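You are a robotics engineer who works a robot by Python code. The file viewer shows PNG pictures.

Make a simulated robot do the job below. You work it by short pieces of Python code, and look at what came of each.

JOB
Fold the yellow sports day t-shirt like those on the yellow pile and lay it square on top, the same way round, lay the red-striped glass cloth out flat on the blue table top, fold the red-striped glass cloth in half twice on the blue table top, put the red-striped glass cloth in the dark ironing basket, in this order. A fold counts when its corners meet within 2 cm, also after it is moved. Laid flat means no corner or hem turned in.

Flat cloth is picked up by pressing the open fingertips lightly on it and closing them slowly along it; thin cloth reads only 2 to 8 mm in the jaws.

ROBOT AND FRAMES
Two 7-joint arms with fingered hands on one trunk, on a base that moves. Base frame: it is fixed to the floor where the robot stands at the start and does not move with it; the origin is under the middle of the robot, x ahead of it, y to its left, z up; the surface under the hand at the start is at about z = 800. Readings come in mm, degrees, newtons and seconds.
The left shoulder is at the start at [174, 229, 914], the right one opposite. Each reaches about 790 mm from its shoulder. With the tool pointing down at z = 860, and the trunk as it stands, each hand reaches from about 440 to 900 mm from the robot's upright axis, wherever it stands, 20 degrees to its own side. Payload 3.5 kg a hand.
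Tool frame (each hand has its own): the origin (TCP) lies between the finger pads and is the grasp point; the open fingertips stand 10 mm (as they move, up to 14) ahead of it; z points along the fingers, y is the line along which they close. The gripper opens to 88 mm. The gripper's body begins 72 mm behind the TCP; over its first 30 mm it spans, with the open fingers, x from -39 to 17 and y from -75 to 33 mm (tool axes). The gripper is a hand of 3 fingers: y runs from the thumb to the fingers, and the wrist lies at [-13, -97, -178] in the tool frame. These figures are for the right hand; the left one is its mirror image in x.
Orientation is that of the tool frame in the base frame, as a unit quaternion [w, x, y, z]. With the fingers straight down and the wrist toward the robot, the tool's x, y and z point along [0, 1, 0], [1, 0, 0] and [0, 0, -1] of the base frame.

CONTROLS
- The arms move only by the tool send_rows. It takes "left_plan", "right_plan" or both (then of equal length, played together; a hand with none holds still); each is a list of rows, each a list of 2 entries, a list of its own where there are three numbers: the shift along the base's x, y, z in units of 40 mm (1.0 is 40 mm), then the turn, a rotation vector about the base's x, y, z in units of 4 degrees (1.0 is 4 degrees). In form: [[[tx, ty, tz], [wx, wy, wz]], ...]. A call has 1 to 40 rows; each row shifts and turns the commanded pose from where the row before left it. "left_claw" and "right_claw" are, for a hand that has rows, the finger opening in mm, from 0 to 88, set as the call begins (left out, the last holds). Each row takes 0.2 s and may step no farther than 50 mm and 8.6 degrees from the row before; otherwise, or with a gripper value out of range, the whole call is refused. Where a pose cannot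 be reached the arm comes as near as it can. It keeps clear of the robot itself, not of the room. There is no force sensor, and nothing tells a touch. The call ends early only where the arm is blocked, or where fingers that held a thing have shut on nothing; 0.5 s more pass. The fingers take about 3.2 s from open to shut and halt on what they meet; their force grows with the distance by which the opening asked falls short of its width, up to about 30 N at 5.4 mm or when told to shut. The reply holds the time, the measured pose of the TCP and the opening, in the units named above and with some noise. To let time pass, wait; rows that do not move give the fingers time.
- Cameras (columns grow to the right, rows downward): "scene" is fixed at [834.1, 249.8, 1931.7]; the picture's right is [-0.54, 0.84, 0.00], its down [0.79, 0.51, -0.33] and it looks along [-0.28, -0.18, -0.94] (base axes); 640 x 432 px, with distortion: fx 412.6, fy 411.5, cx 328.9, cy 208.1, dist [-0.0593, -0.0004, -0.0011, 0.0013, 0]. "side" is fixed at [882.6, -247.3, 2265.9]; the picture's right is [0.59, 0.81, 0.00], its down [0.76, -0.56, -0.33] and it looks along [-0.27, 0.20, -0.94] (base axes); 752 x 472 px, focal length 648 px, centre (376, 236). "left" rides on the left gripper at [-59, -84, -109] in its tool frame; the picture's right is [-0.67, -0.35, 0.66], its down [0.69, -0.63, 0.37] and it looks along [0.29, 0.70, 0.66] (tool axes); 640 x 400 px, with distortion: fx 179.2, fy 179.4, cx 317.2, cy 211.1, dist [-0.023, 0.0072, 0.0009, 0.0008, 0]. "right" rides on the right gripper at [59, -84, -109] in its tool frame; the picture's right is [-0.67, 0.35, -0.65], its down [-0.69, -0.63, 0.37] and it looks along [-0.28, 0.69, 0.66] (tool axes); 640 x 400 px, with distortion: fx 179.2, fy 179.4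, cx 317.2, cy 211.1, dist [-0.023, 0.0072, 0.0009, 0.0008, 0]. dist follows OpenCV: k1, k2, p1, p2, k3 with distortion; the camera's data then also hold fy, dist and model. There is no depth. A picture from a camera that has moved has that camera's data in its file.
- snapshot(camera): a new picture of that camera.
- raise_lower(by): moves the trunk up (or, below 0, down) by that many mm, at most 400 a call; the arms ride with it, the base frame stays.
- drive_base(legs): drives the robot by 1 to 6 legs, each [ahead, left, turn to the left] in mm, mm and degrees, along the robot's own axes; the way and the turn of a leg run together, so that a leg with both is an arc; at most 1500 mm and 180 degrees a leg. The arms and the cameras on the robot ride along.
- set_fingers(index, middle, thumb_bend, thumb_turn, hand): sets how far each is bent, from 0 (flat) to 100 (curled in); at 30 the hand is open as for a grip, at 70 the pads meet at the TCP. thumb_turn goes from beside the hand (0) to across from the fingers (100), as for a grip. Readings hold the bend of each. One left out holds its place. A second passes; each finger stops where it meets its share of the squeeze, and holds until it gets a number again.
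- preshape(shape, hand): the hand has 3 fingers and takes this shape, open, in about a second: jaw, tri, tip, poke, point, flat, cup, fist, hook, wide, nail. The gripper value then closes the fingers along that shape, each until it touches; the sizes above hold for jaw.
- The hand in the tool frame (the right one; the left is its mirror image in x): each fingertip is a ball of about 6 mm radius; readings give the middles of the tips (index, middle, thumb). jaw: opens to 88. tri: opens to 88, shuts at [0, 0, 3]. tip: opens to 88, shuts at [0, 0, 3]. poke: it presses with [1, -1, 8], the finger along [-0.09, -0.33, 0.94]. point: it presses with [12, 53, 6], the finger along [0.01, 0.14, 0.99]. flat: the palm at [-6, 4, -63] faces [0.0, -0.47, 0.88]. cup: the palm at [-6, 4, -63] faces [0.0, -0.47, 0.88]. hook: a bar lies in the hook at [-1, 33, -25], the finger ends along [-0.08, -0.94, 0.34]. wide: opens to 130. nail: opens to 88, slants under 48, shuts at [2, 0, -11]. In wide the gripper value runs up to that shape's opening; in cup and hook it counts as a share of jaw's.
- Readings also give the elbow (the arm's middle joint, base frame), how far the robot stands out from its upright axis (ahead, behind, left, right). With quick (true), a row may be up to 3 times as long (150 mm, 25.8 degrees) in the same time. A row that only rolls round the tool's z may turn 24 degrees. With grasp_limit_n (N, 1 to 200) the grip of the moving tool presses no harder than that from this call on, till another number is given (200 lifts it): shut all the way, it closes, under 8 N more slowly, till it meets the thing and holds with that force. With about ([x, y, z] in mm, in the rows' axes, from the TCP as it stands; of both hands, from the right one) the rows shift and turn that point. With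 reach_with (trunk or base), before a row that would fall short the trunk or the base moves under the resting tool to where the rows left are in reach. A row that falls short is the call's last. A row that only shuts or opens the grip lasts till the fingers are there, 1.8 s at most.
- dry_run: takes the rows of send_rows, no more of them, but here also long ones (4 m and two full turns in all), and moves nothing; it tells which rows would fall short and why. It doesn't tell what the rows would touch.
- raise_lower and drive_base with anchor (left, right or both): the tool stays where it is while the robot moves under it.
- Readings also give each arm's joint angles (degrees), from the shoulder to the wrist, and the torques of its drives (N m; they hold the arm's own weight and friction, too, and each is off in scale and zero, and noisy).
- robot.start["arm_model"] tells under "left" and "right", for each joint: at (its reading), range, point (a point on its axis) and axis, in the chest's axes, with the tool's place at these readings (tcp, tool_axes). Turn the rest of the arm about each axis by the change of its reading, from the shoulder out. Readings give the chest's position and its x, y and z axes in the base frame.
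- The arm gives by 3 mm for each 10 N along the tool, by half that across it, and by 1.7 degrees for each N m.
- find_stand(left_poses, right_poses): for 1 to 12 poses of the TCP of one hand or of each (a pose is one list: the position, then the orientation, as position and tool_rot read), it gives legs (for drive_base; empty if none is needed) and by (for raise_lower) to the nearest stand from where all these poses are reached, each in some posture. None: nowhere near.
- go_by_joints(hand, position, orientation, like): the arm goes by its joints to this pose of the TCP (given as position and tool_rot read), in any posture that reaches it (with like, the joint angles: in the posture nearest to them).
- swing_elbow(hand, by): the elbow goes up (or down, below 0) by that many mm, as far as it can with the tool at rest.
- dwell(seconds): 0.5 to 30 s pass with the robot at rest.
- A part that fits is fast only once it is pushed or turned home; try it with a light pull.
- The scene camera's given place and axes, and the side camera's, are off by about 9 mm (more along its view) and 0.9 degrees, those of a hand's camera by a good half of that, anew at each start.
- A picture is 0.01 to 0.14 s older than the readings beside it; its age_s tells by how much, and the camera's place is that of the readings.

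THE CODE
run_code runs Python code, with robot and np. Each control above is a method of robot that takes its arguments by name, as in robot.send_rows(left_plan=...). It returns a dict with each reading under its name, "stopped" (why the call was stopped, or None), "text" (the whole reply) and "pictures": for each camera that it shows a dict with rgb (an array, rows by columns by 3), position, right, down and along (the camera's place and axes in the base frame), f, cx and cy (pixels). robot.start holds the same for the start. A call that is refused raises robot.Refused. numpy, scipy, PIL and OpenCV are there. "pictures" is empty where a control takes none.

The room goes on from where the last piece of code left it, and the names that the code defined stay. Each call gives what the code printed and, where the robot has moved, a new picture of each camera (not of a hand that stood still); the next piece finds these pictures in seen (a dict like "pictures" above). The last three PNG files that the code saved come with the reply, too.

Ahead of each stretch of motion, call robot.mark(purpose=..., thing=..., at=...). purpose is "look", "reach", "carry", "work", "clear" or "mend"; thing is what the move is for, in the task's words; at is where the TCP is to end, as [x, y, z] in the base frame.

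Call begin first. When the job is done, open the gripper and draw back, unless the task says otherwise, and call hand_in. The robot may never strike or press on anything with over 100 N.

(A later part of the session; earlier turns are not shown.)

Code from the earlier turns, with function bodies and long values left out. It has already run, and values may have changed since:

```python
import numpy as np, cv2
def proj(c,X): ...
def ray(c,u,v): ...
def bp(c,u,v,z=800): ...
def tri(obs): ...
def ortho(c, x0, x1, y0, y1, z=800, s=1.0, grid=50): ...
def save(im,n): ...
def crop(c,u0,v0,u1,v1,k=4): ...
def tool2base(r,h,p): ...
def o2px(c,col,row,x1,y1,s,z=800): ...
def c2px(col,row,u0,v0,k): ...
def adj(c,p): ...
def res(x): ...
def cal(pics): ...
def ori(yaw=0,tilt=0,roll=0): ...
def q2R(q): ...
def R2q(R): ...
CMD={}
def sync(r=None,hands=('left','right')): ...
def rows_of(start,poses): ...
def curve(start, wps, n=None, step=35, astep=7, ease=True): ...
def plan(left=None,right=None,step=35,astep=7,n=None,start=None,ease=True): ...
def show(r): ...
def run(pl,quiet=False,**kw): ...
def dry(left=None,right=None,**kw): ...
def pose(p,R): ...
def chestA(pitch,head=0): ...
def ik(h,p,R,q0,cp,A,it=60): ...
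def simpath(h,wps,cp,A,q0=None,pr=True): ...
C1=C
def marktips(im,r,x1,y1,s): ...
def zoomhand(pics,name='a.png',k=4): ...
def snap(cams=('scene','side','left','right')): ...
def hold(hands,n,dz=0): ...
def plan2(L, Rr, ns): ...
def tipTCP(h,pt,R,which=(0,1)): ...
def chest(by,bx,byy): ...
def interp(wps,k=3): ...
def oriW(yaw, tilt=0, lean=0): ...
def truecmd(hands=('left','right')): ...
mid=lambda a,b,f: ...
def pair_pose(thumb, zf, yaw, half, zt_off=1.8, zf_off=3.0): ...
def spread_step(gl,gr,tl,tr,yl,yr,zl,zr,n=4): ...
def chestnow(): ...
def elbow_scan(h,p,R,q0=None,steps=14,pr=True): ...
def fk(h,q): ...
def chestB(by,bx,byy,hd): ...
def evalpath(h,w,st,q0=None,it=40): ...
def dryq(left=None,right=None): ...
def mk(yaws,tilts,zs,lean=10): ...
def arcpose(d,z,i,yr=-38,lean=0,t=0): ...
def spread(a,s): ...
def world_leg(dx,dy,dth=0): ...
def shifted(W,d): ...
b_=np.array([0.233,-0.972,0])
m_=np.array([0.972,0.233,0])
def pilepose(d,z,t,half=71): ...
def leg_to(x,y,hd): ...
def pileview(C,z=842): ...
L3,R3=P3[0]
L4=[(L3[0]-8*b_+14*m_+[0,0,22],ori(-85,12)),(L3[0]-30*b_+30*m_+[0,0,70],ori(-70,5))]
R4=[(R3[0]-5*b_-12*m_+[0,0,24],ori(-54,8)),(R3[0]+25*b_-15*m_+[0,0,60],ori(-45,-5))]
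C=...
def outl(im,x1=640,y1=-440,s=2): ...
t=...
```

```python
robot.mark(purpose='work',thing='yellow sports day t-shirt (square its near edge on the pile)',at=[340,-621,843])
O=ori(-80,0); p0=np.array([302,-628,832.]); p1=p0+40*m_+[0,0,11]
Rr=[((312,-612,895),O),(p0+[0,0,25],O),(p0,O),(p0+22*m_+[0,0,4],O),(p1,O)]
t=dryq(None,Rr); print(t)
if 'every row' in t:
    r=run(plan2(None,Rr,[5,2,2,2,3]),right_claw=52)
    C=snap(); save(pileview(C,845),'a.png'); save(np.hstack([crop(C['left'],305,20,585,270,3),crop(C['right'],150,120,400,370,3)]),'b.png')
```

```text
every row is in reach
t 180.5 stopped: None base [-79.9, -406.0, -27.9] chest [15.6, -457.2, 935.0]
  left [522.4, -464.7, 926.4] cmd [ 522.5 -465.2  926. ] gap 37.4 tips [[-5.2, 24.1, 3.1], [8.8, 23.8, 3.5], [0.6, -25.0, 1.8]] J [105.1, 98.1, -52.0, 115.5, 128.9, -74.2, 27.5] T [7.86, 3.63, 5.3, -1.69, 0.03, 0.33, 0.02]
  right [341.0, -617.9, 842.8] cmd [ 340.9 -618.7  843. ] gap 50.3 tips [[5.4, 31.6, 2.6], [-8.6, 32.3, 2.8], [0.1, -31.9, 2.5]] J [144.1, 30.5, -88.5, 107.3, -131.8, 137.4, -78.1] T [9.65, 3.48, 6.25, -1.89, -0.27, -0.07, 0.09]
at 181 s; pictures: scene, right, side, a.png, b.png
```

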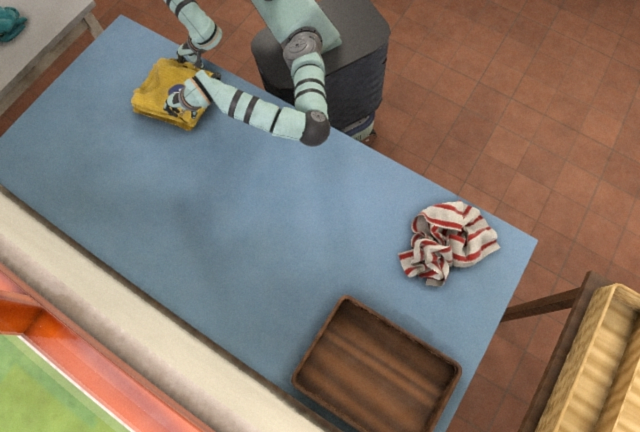

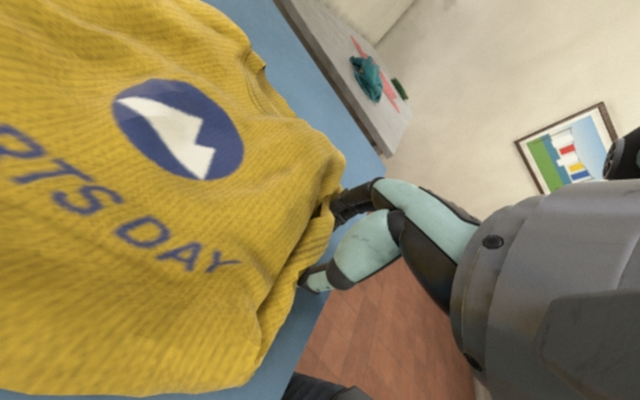

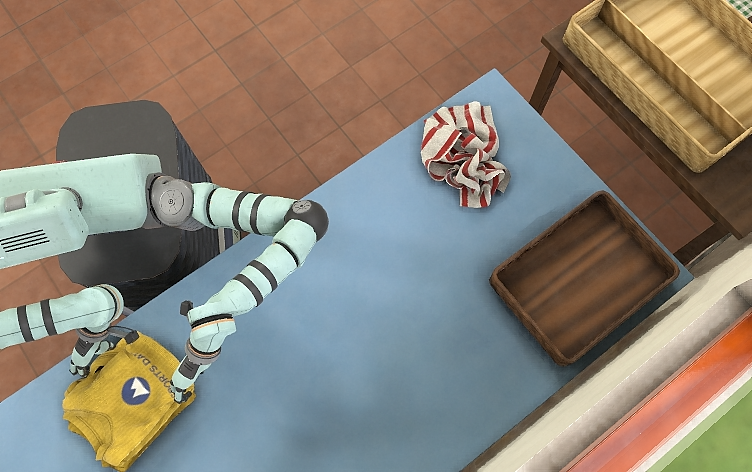

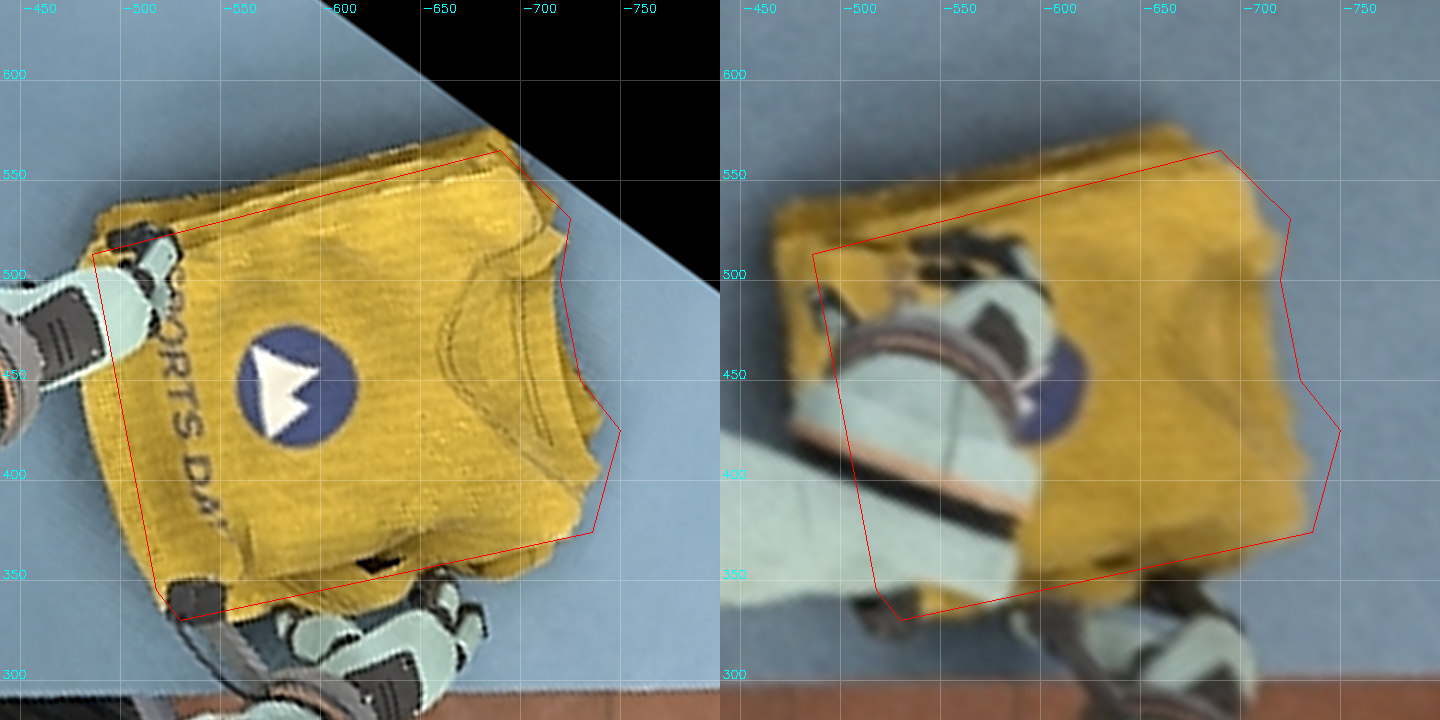

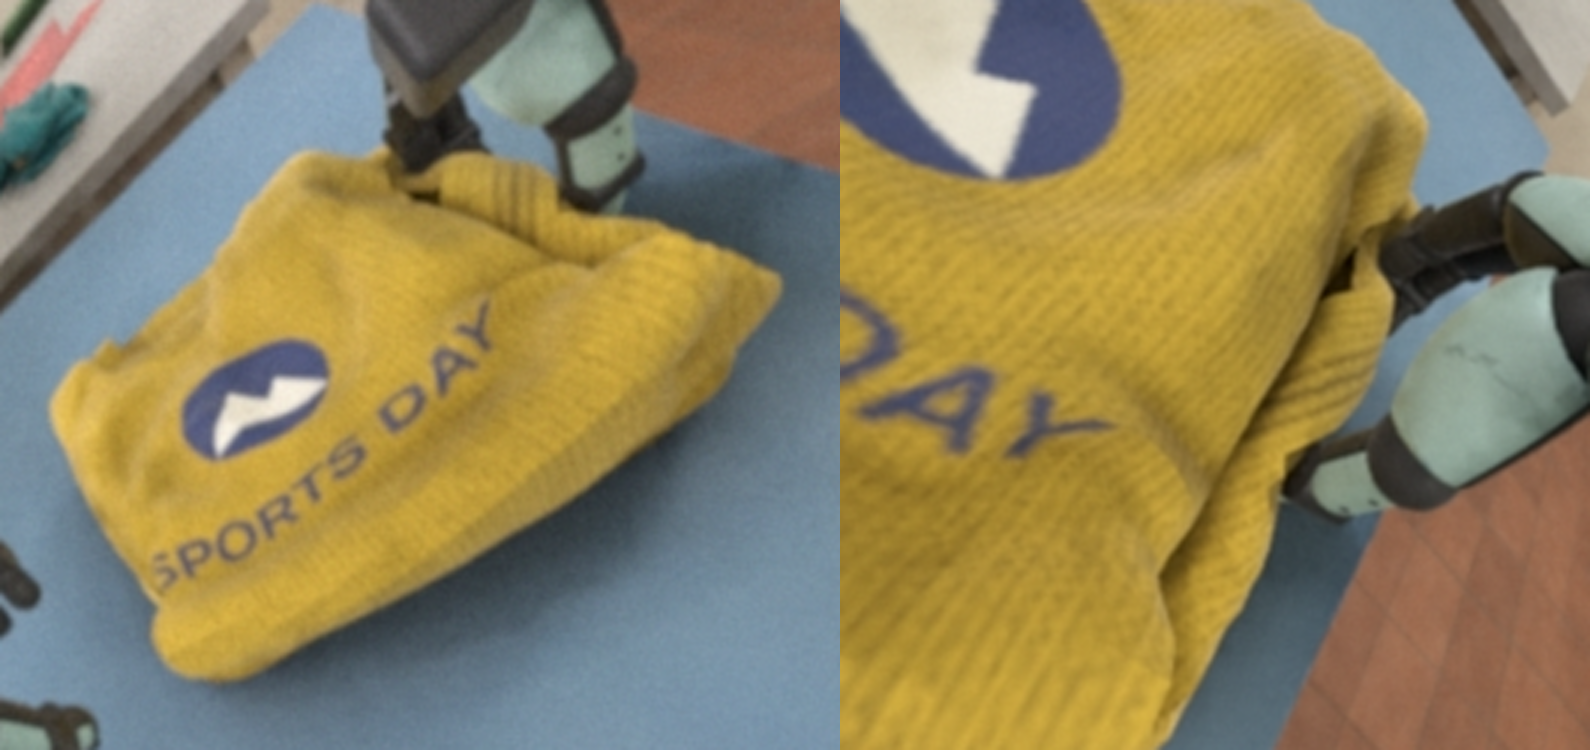

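```python
p2=p1+11*m_+[0,0,5]
Rr=[(p2,O)]; R2=[(p2-28*m_+[0,0,3],O),(p2-30*m_+[0,0,50],ori(-70,0)),((370,-640,960),ori(-35,0))]
Lc=CMD['left']; L2=[(Lc[0]+[0,15,5],ori(-66,5)),(Lc[0]+[0,60,20],ori(-55,3)),((500,-290,960),ori(-28,0))]
t=dryq([Lc]+L2,Rr+R2); print(t)
if 'every row' in t:
    r=run(plan2(None,Rr,[3]),quiet=True)
    robot.mark(purpose='clear',thing='yellow sports day t-shirt',at=[370,-640,960])
    r=run(plan2(L2,R2,[3,3,6]))
    C=snap(); save(pileview(C,850),'a.png'); save(np.hstack([crop(C['side'],50,315,210,472,5),crop(C['scene'],100,30,260,187,5)]),'b.png')
```

```text
every row is in reach
t 188.4 stopped: None base [-79.9, -406.0, -27.9] chest [15.3, -457.2, 934.2]
  left [500.3, -289.7, 960.0] cmd [ 500. -290.  960.] gap 37.4 tips [[-5.2, 24.1, 3.1], [8.8, 23.8, 3.5], [0.6, -25.0, 1.8]] J [109.7, 129.1, -51.9, 125.7, 134.1, -90.3, 58.6] T [1.64, 1.88, 4.62, -2.38, -0.07, 0.12, 0.07]
  right [370.4, -639.6, 960.1] cmd [ 370. -640.  960.] gap 51.4 tips [[5.4, 31.6, 2.6], [-8.6, 32.3, 2.8], [-0.3, -33.6, 2.0]] J [150.7, 47.8, -80.7, 108.8, -127.0, 116.4, -119.7] T [8.73, 2.67, 6.23, -2.78, -0.31, -0.15, 0.06]
at 188 s; pictures: scene, right, left, side, a.png, b.png
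```

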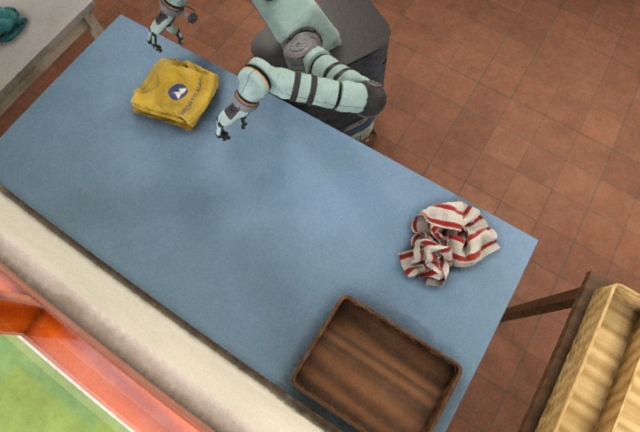

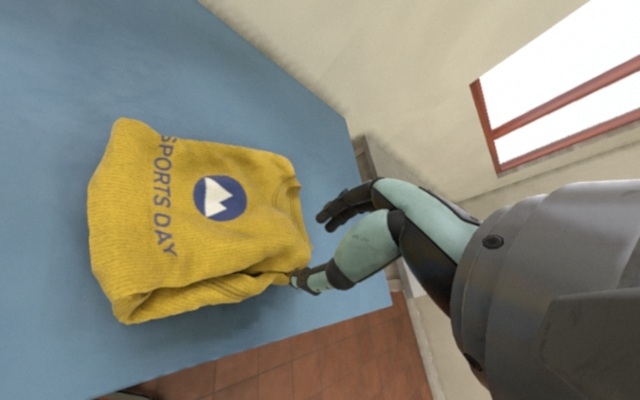

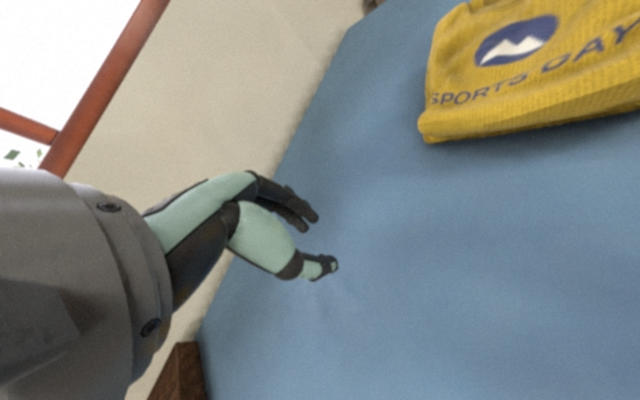

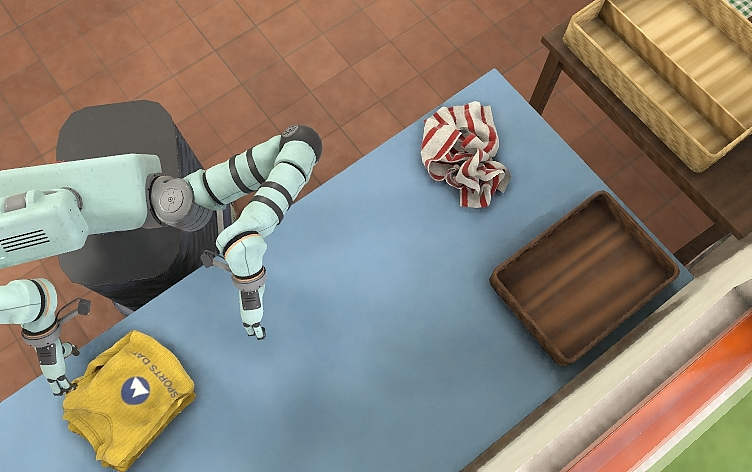

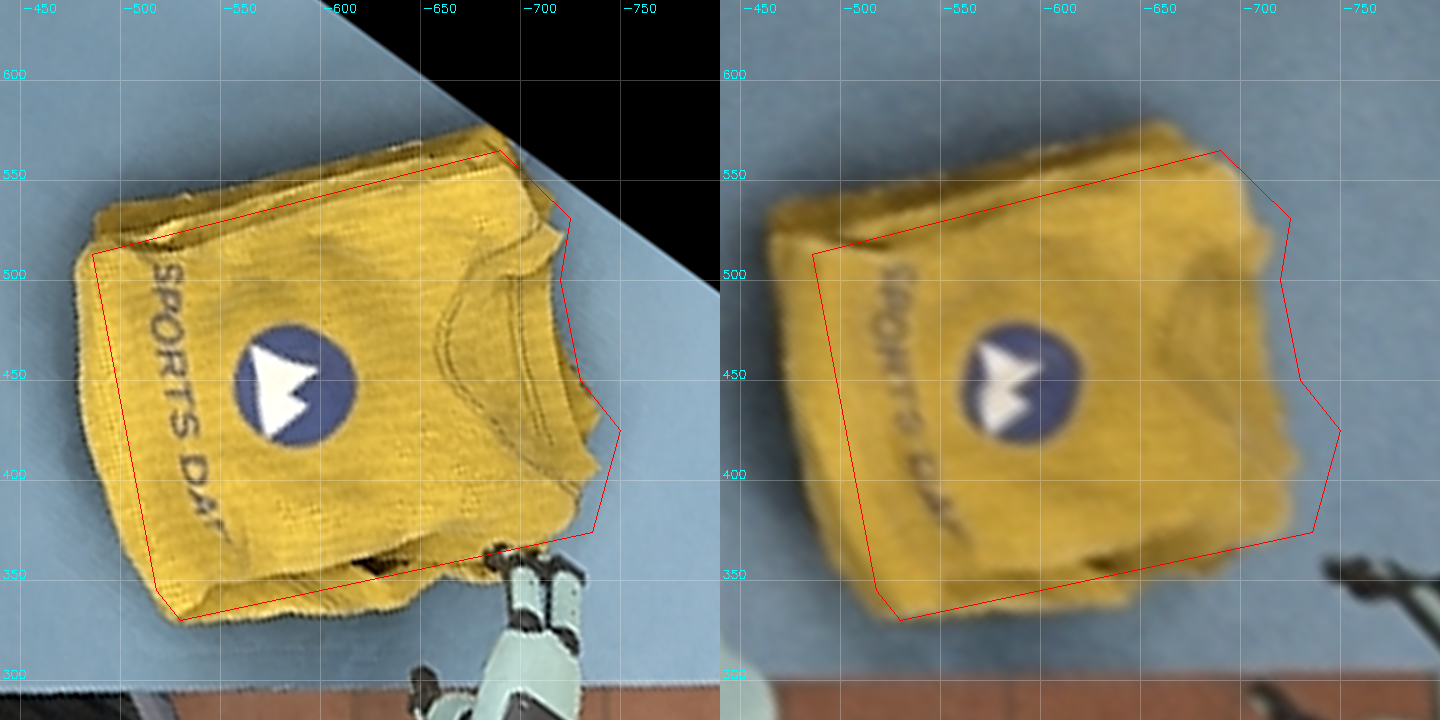

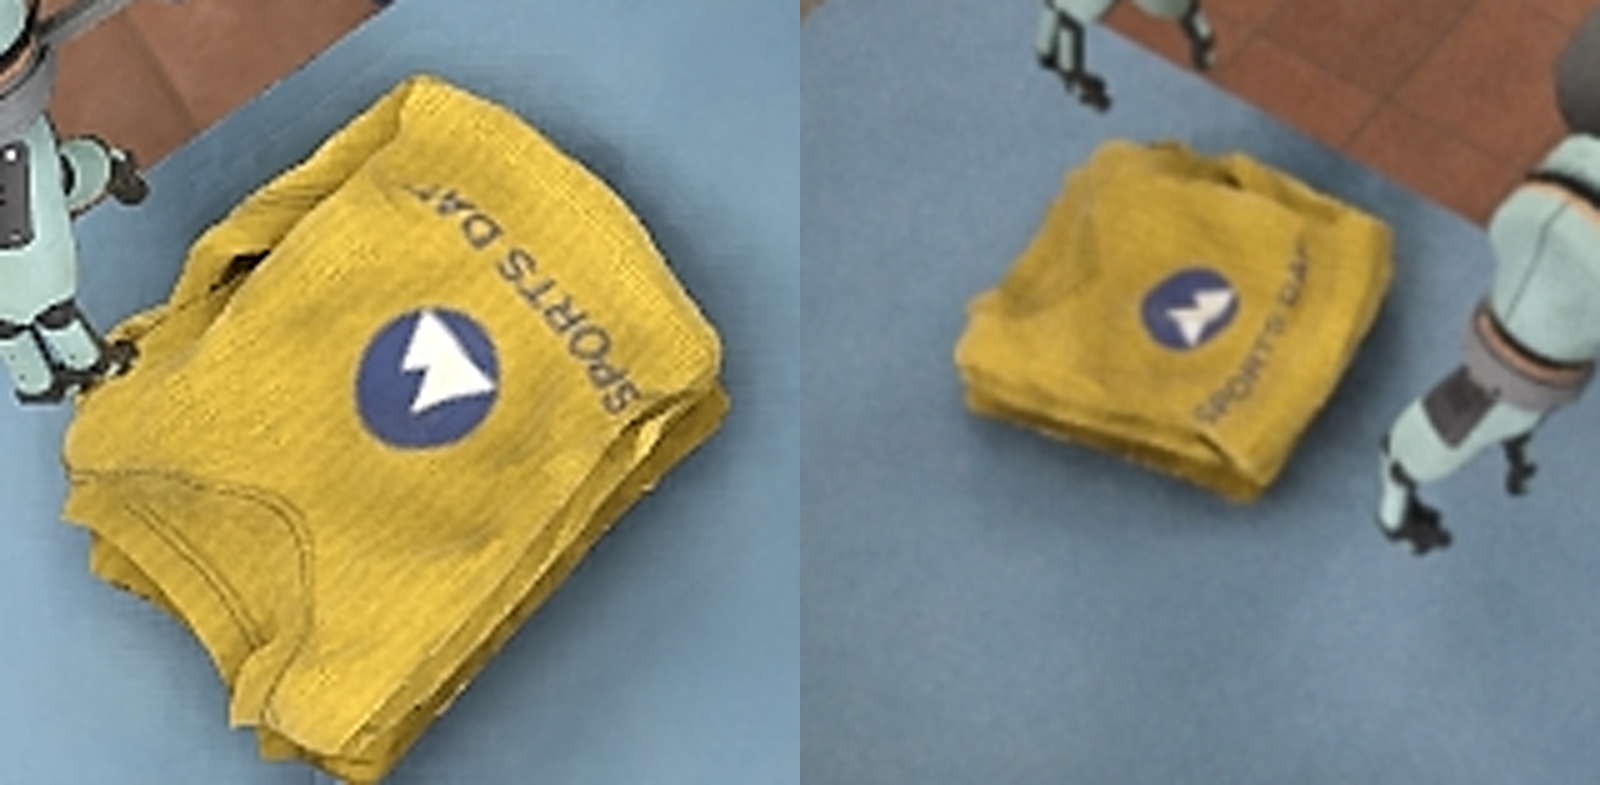

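```python
def avgsnap(c,n=4):
    ps=[snap([c])[c] for _ in range(n)]; p=dict(ps[0]); p['rgb']=np.mean([q['rgb'] for q in ps],0).round().astype(np.uint8); return p
Ar=avgsnap('right'); As=avgsnap('side'); Ac=avgsnap('scene')
save(crop(Ar,100,190,340,340,6),'a.png'); save(np.hstack([crop(As,55,380,165,472,7),crop(Ac,122,50,232,142,7)]),'b.png')
```

```text
at 188 s; pictures: a.png, b.png
```

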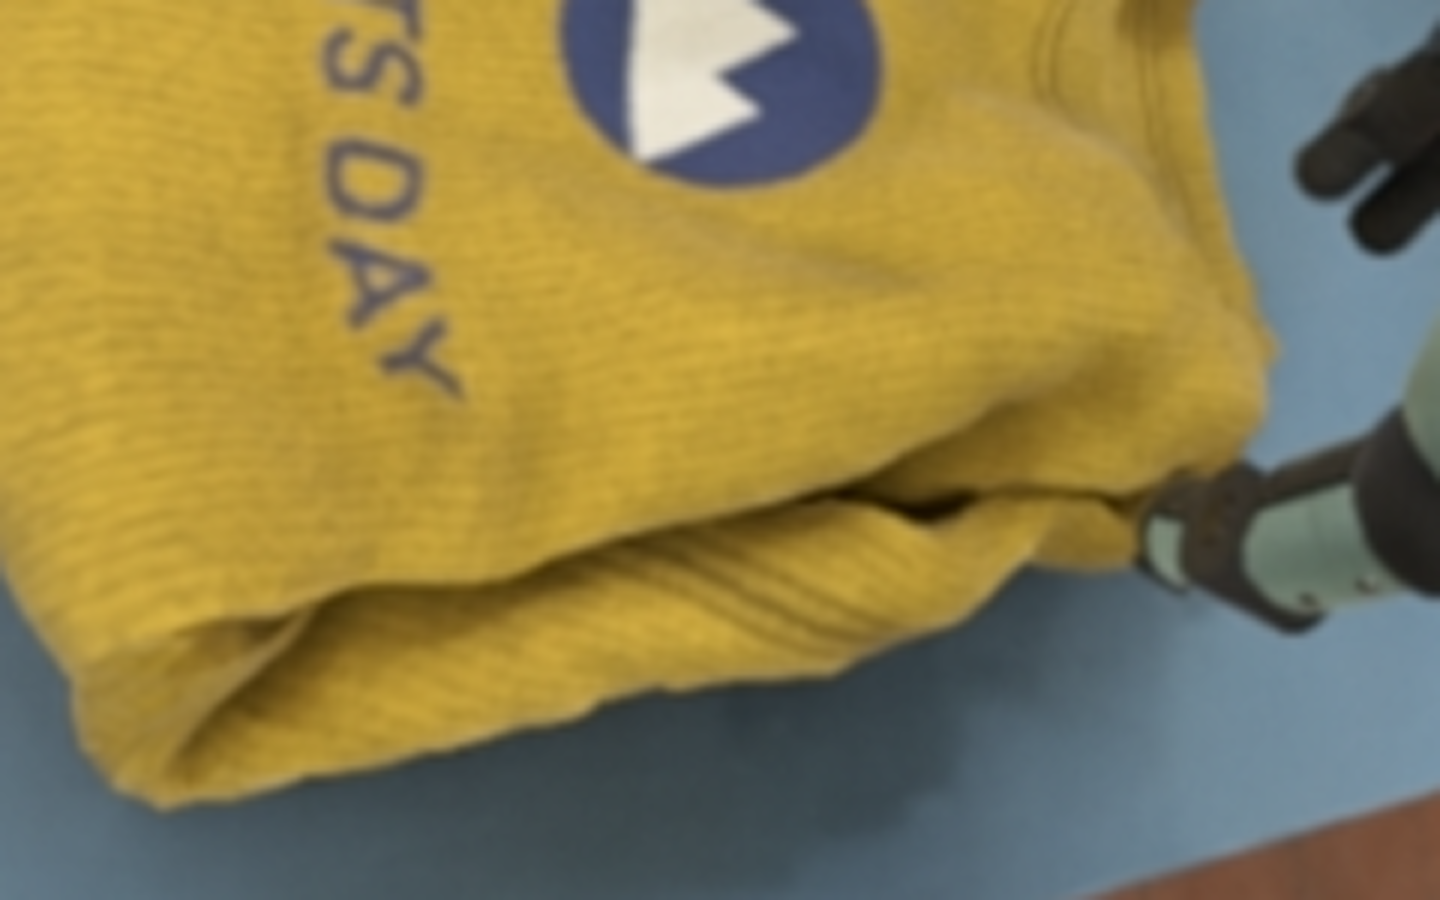

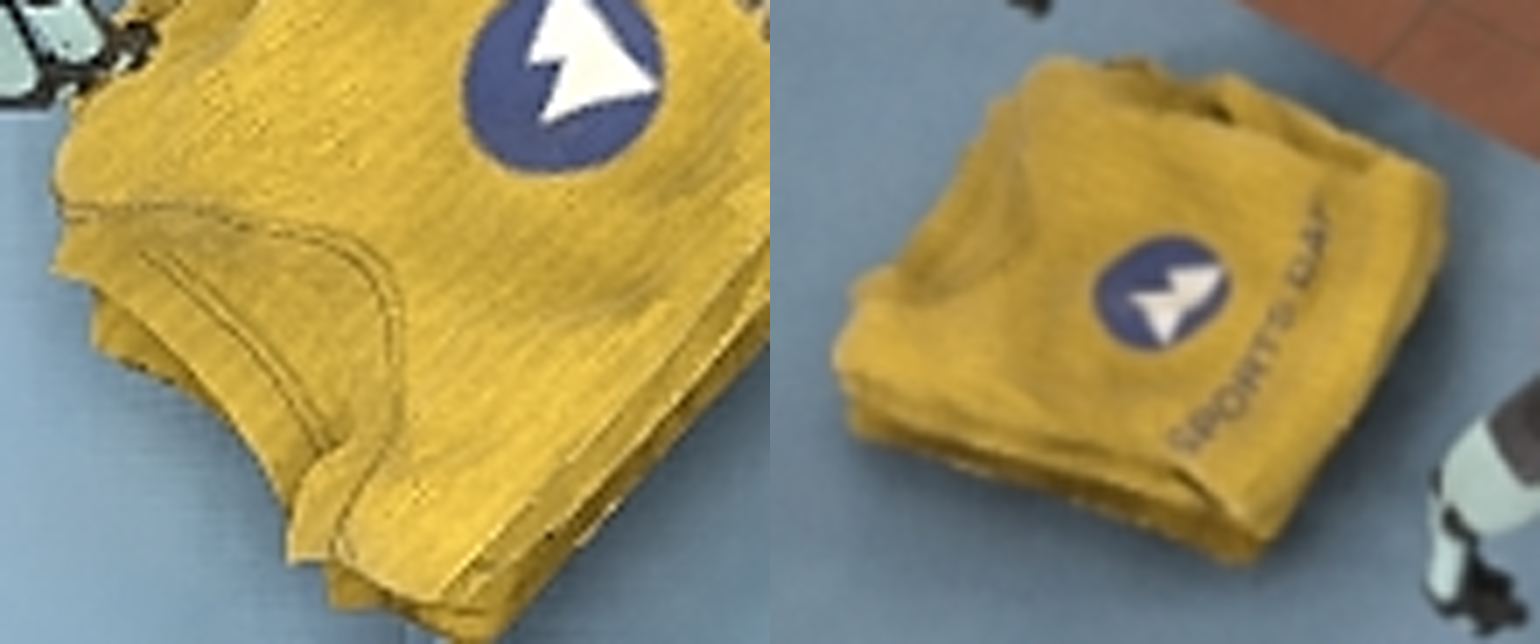

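```python
def sp(x,y): return c2px(x,y,405,90,6)
def cp_(x,y): return c2px(x-720,y,388,180,6)
for n,a,b in [('A',(515,97),(1395,406)),('B',(330,697),(781,441)),('C',(595,617),(947,633)),('C2',(555,595),(950,595)),('D',(340,258),(1162,305)),('E',(115,185),(1150,125)),('F',(338,337),(1085,345))]:
    print(n,tri([(C1['side'],*sp(*a)),(C1['scene'],*cp_(*b))]))
print('basket rim',tri([(As,492,274),(Ac,344,297)]),tri([(As,603,192),(Ac,461,368)]),tri([(As,562,366),(Ac,293,380)]))
print('other table',[bp(As,543,38,z).round() for z in (700,750,800)],tri([(As,543,38),(Ac,590,272)]),bp(As,535,112,0).round())
save(np.hstack([ortho(As,250,600,200,550,z=825,s=2.2),ortho(Ac,250,600,200,550,z=825,s=2.2)]),'a.png')
save(np.hstack([crop(As,480,180,690,380,3),crop(Ac,280,232,490,432,3)]),'b.png')
```

```text
A (array([346.32383369, 487.77053186, 808.79165521]), [1.5667847592824613, 1.5667847592825972])
B (array([514.6636881 , 252.95491849, 805.38055253]), [0.8174464118095278, 0.8174464118097489])
C (array([551.31274643, 361.56512659, 804.95672767]), [0.5492999864992291, 0.549299986499123])
C2 (array([534.92465646, 354.29466757, 805.76567437]), [0.013426989714991946, 0.013426989714921655])
D (array([370.42787318, 369.83369195, 831.13533251]), [1.2116658097971005, 1.2116658097969448])
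E (array([278.0798572 , 326.54014233, 803.0471029 ]), [0.11004851973809708, 0.11004851973822796])
F (array([398.10075823, 350.41523446, 818.55200309]), [2.60370590641097, 2.603705906410911])
basket rim (array([701.32117252, 193.55976804, 846.19018906]), [1.8101208319793485, 1.8101208319795312]) (array([697.76155448, 532.01806702, 849.53134136]), [2.128014615430578, 2.1280146154304864]) (array([949.40743425, 195.48114935, 806.25293568]), [0.9265477533071735, 0.9265477533068677])
other table [array([227., 804., 700.]), array([248., 770., 750.]), array([269., 736., 800.])] (array([264.06222134, 743.08125138, 790.43637794]), [0.721428538566311, 0.7214285385665898]) [ 180. 1020.    0.]
at 188 s; pictures: a.png, b.png
```

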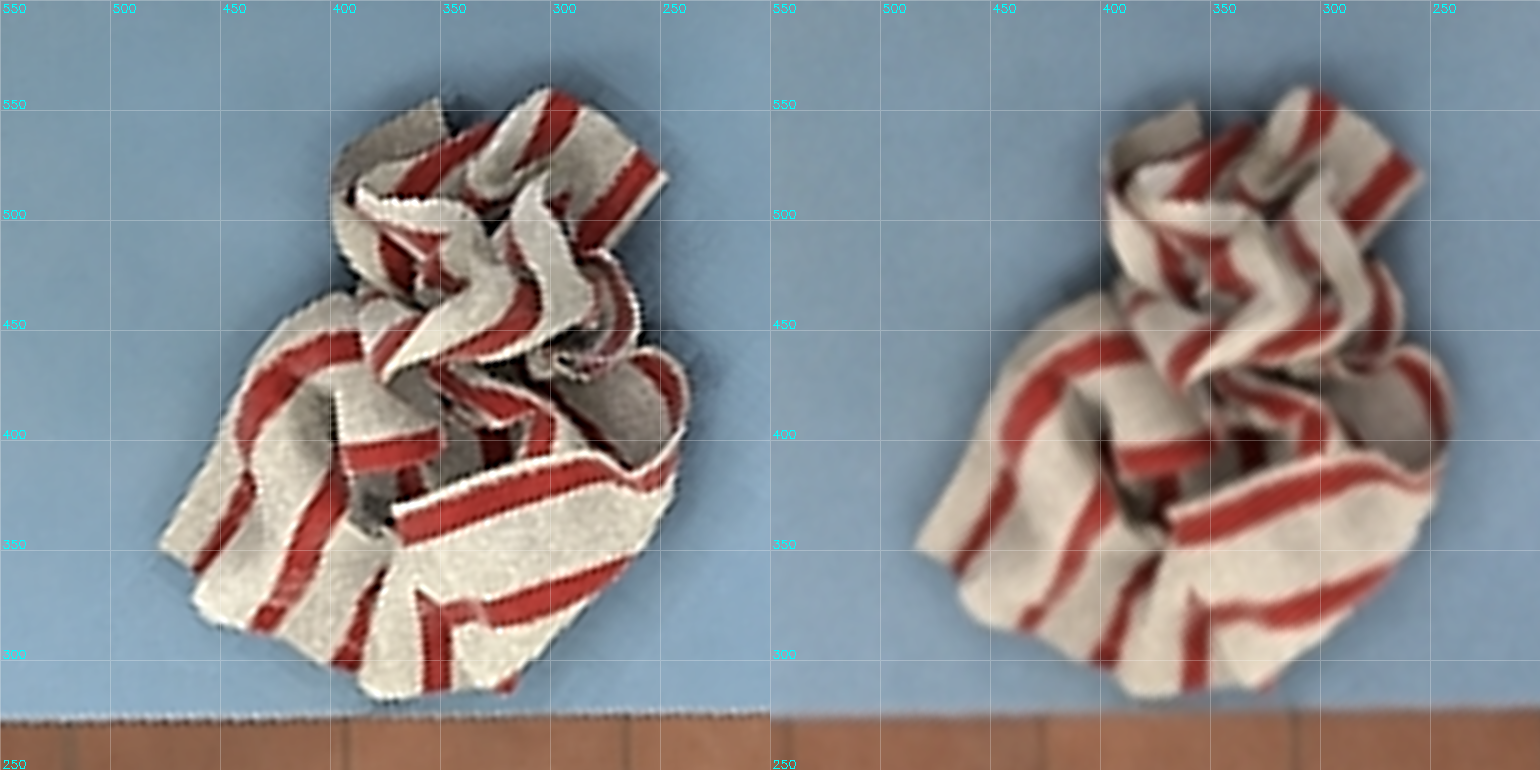

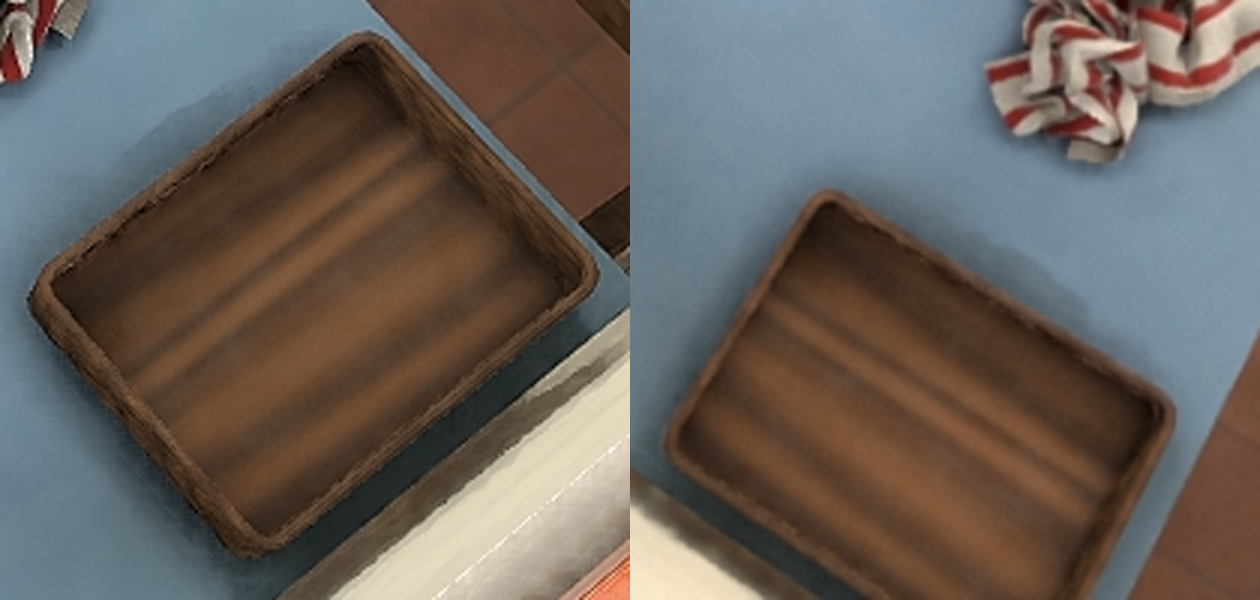

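```python
robot.mark(purpose='reach',thing='red-striped glass cloth (two far corners)',at=[538,372,810])
r=robot.drive_base(legs=[leg_to(-75,270,0)]); sync(r); show(r); truecmd()
L=[((480,520,955),ori(-25,0)),((545,400,915),ori(-55,0))]
Rr=[((470,225,950),ori(-12,0)),((520,195,925),ori(-25,0))]
t=dryq(L,Rr); print(t)
if 'every row' in t:
    r=run(plan(left=L,right=Rr,step=35),left_claw=24,right_claw=24); print(r['left_elbow'],r['right_elbow'])
    C=snap(); save(np.hstack([ortho(C['left'],440,600,230,430,z=803,s=4,grid=20),ortho(C['right'],440,600,200,400,z=803,s=4,grid=20)]),'a.png')
```

```text
t 192.7 stopped: None base [-138.8, 260.0, 0.1] chest [-32.5, 261.3, 934.2]
  left [314.3, 638.8, 960.5] cmd [314.3 638.8 960.5] gap 37.4 tips [[-5.2, 24.1, 3.1], [8.8, 23.8, 3.5], [0.6, -25.0, 1.8]] J [109.7, 129.1, -51.7, 125.7, 134.2, -90.4, 58.7] T [1.59, 0.94, 4.31, -2.64, -0.15, 0.2, 0.01]
  right [366.6, 269.4, 959.8] cmd [366.6 269.4 959.8] gap 51.4 tips [[5.4, 31.6, 2.6], [-8.6, 32.3, 2.8], [-0.3, -33.6, 2.0]] J [150.7, 47.8, -80.7, 108.9, -127.1, 116.4, -119.5] T [8.67, 2.54, 5.89, -3.05, -0.34, -0.16, 0.01]
left true cmd [315.  638.9 961.1] mine [314.3 638.8 960.5]
right true cmd [366.8 268.7 959.8] mine [366.6 269.4 959.8]
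every row is in reach
t 195.6 stopped: None base [-138.8, 260.0, 0.1] chest [-30.9, 260.8, 934.0]
  left [543.6, 399.5, 914.6] cmd [545. 400. 915.] gap 21.8 tips [[-5.3, 17.9, 2.3], [9.7, 17.5, 3.2], [0.3, -18.1, 2.9]] J [110.2, 59.5, -49.2, 77.5, 125.3, -94.8, 18.0] T [14.51, 4.66, 5.58, 0.45, 0.06, 0.36, 0.06]
  right [519.3, 195.8, 925.3] cmd [520. 195. 925.] gap 24.1 tips [[4.1, 18.3, 3.0], [-9.0, 17.3, 3.4], [-0.2, -18.6, 2.7]] J [143.2, 47.9, -92.0, 86.2, -132.6, 110.2, -124.3] T [10.99, 2.7, 6.41, -2.19, -0.38, -0.24, 0.07]
[286.0, 642.0, 975.0] [282.0, -27.0, 1095.0]
at 196 s; pictures: scene, right, left, side, a.png
```

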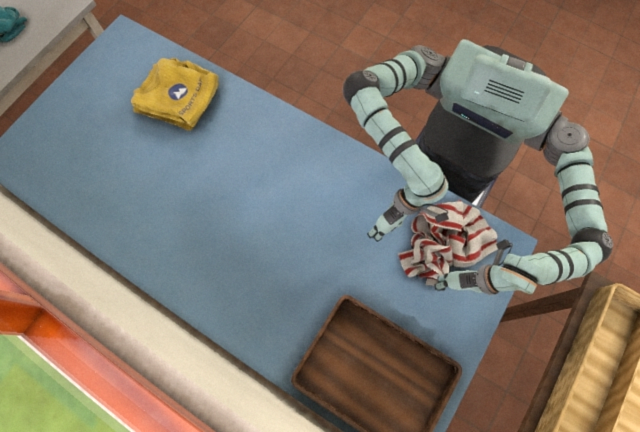

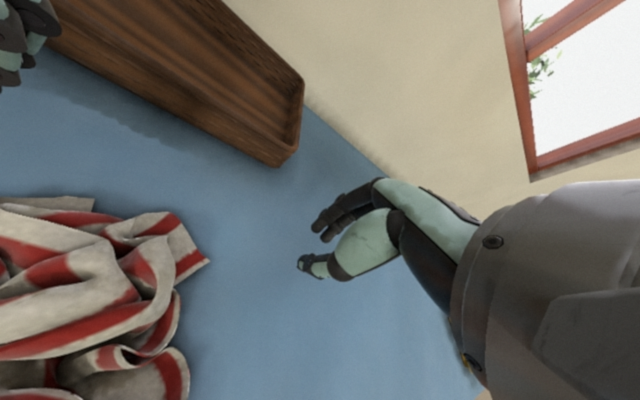

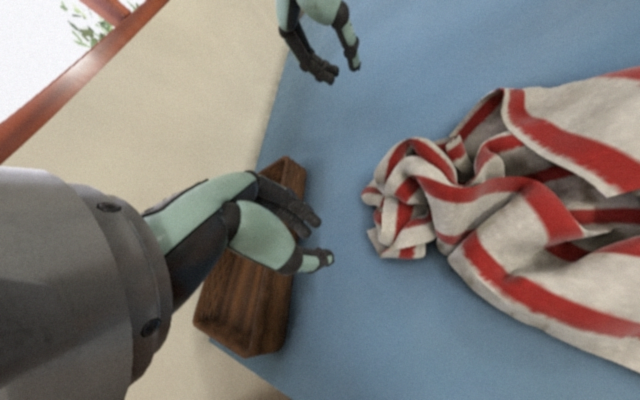

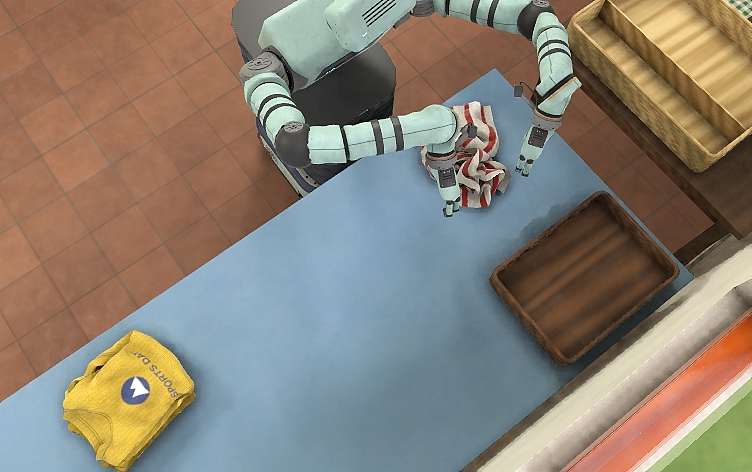

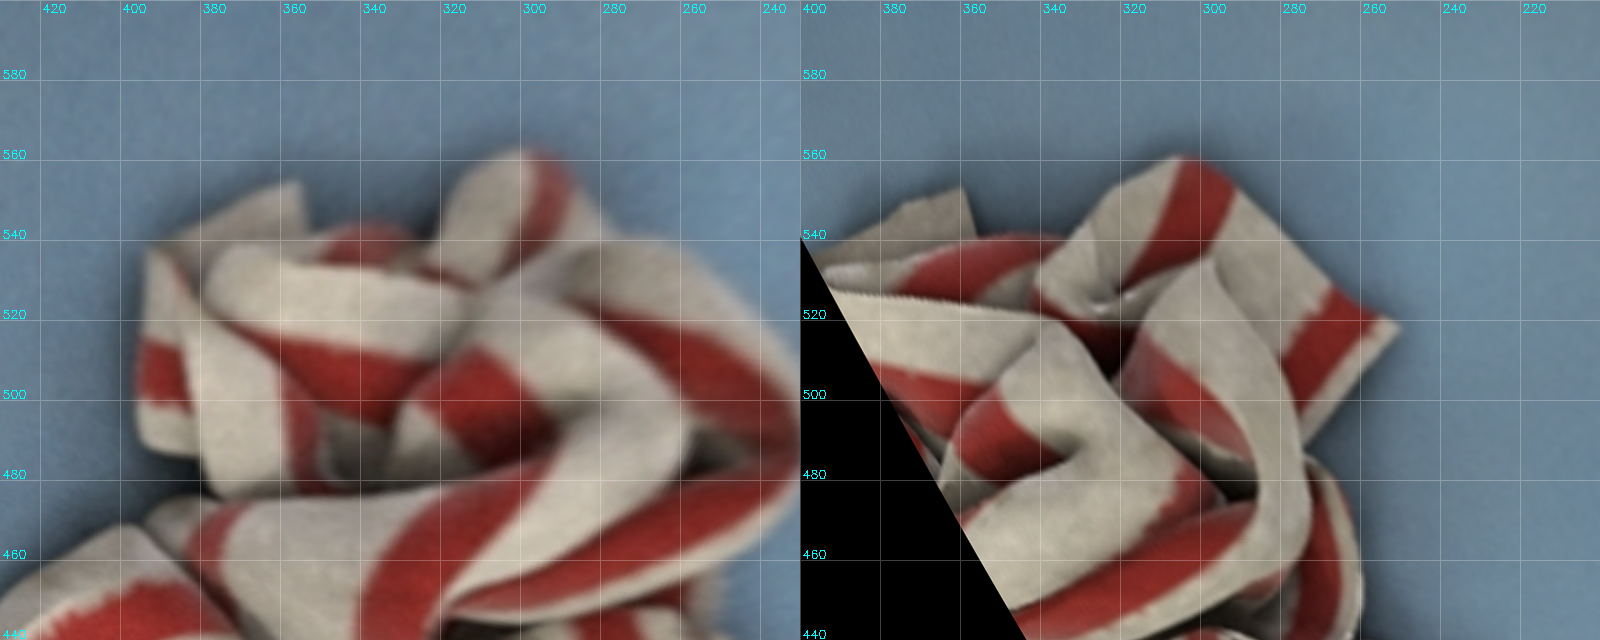

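```python
Al=avgsnap('left'); Ar=avgsnap('right'); As=avgsnap('side'); Ac=avgsnap('scene')
save(np.hstack([crop(Al,345,125,485,275,5),crop(Ar,0,170,220,320,5)[:,:860]]),'a.png')
save(np.hstack([crop(As,455,145,520,215,11),crop(C1['scene'],395,230,460,300,11)]),'b.png')
```

```text
at 196 s; pictures: a.png, b.png
```

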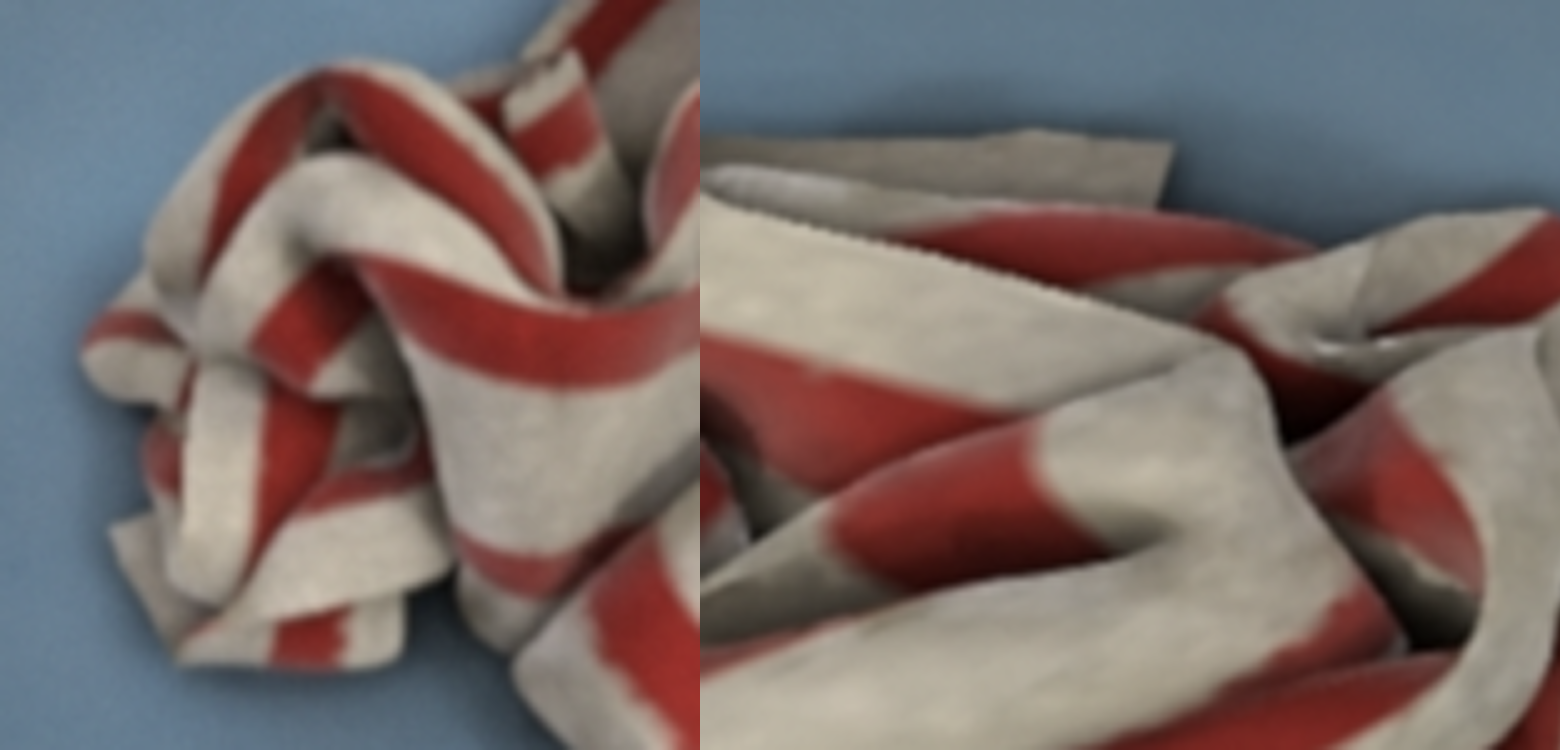

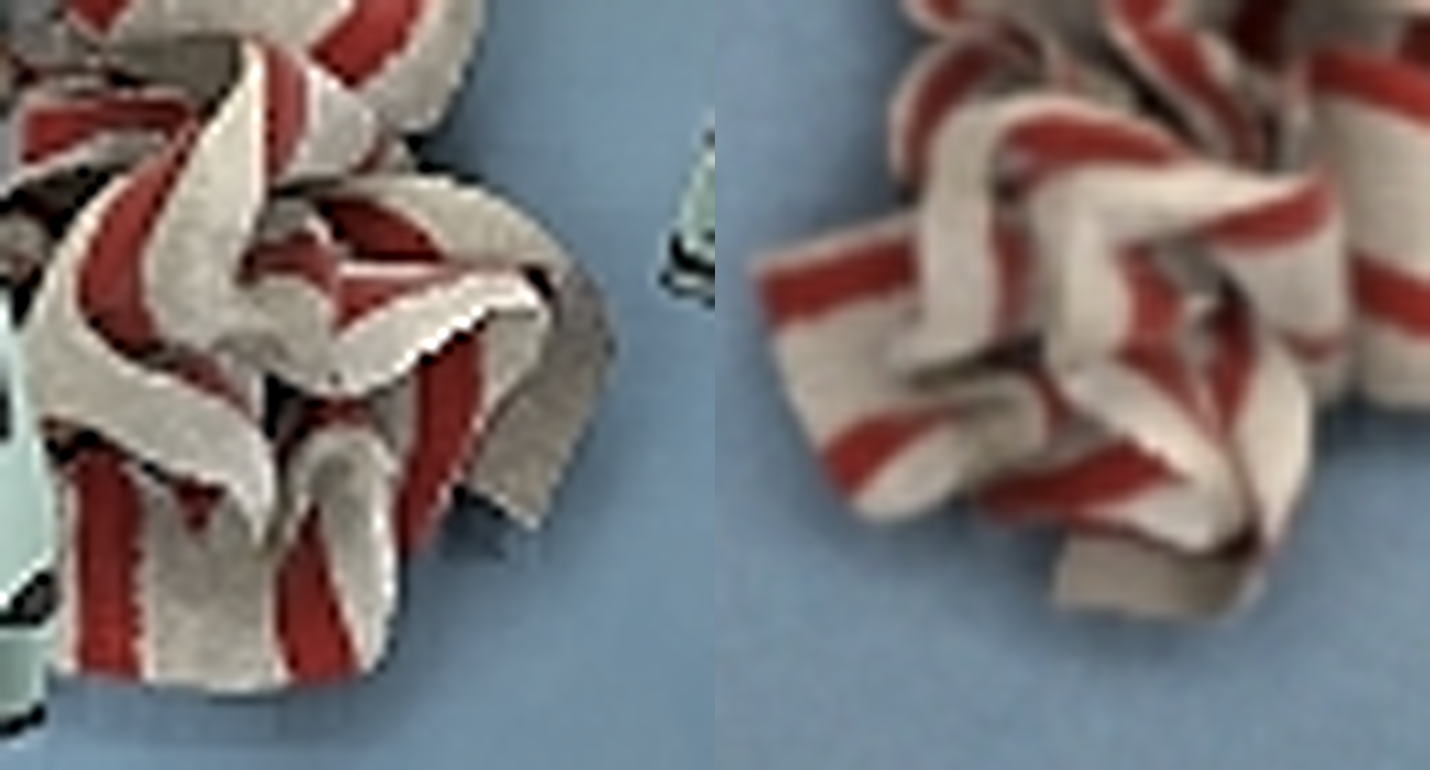

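```python
Cc=tri([(Al,*c2px(108,527,345,125,5)),(Ar,*c2px(472,143,0,170,5)),(As,*c2px(540,530,455,145,11))]); print('C',Cc)
print('curl',tri([(Al,*c2px(176,662,345,125,5)),(As,*c2px(617,345,455,145,11))]))
print('overhang',tri([(Al,*c2px(205,605,345,125,5)),(As,*c2px(548,305,455,145,11))]))
print('B',bp(Ar,210,261,802),bp(Ar,176,213,806),bp(Ar,174,284,802))
u=np.array([0.437,-0.9,0]); nin=np.array([-0.9,-0.437,0])
gC=np.r_[Cc[0][:2],0]-19*u+8.5*nin; print(gC)
OL=ori(-64,1)
L=[(gC+[3,2,860],OL),(gC+[3,1,826],OL)]
Rr=[((505,175,915),ori(-30,0)),((500,160,905),ori(-35,0))]
t=dryq(L+[(gC+[0,0,808.5],OL)],Rr+Rr[-1:]); print(t)
if 'every row' in t:
    r=run(plan2(L,Rr,[3,3]),left_claw=18)
    C=snap(); zoomhand(C)
    im=ortho(C['left'],480,600,310,430,z=802,s=6,grid=20); save(marktips(im,r,600,430,6),'b.png')
```

```text
C (array([552.28875157, 358.24950872, 808.47935068]), [0.6594673723707462, 1.0155911838655143, 1.277966851880908])
curl (array([531.23491668, 396.5046841 , 819.61179735]), [0.4945414150661958, 0.494541415066022])
overhang (array([518.41158722, 386.14259353, 831.29483318]), [0.6350523258204812, 0.6350523258205114])
B [518.24592506 249.35854029 802.        ] [560.64132845 298.59597199 806.        ] [490.18725488 274.21164214 802.        ]
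[536.33575157 371.63500872   0.        ]
every row is in reach
t 197.3 stopped: None base [-138.8, 260.0, 0.1] chest [-30.8, 260.6, 934.0]
  left [538.7, 372.4, 824.9] cmd [539.3 372.6 826. ] gap 18.5 tips [[-5.1, 14.7, 3.5], [9.1, 15.6, 2.8], [-0.2, -15.9, 2.3]] J [98.4, 55.7, -46.9, 82.1, 119.2, -85.8, 6.6] T [15.5, 4.96, 5.65, 0.55, 0.19, 0.25, 0.01]
  right [499.8, 160.3, 905.0] cmd [500. 160. 905.] gap 24.1 tips [[4.1, 18.3, 3.0], [-9.0, 17.3, 3.4], [-0.2, -18.6, 2.7]] J [143.3, 52.5, -94.8, 94.2, -134.6, 115.2, -115.3] T [10.51, 1.92, 6.52, -2.68, -0.3, -0.19, -0.03]
at 197 s; pictures: scene, right, left, side, a.png, b.png
```

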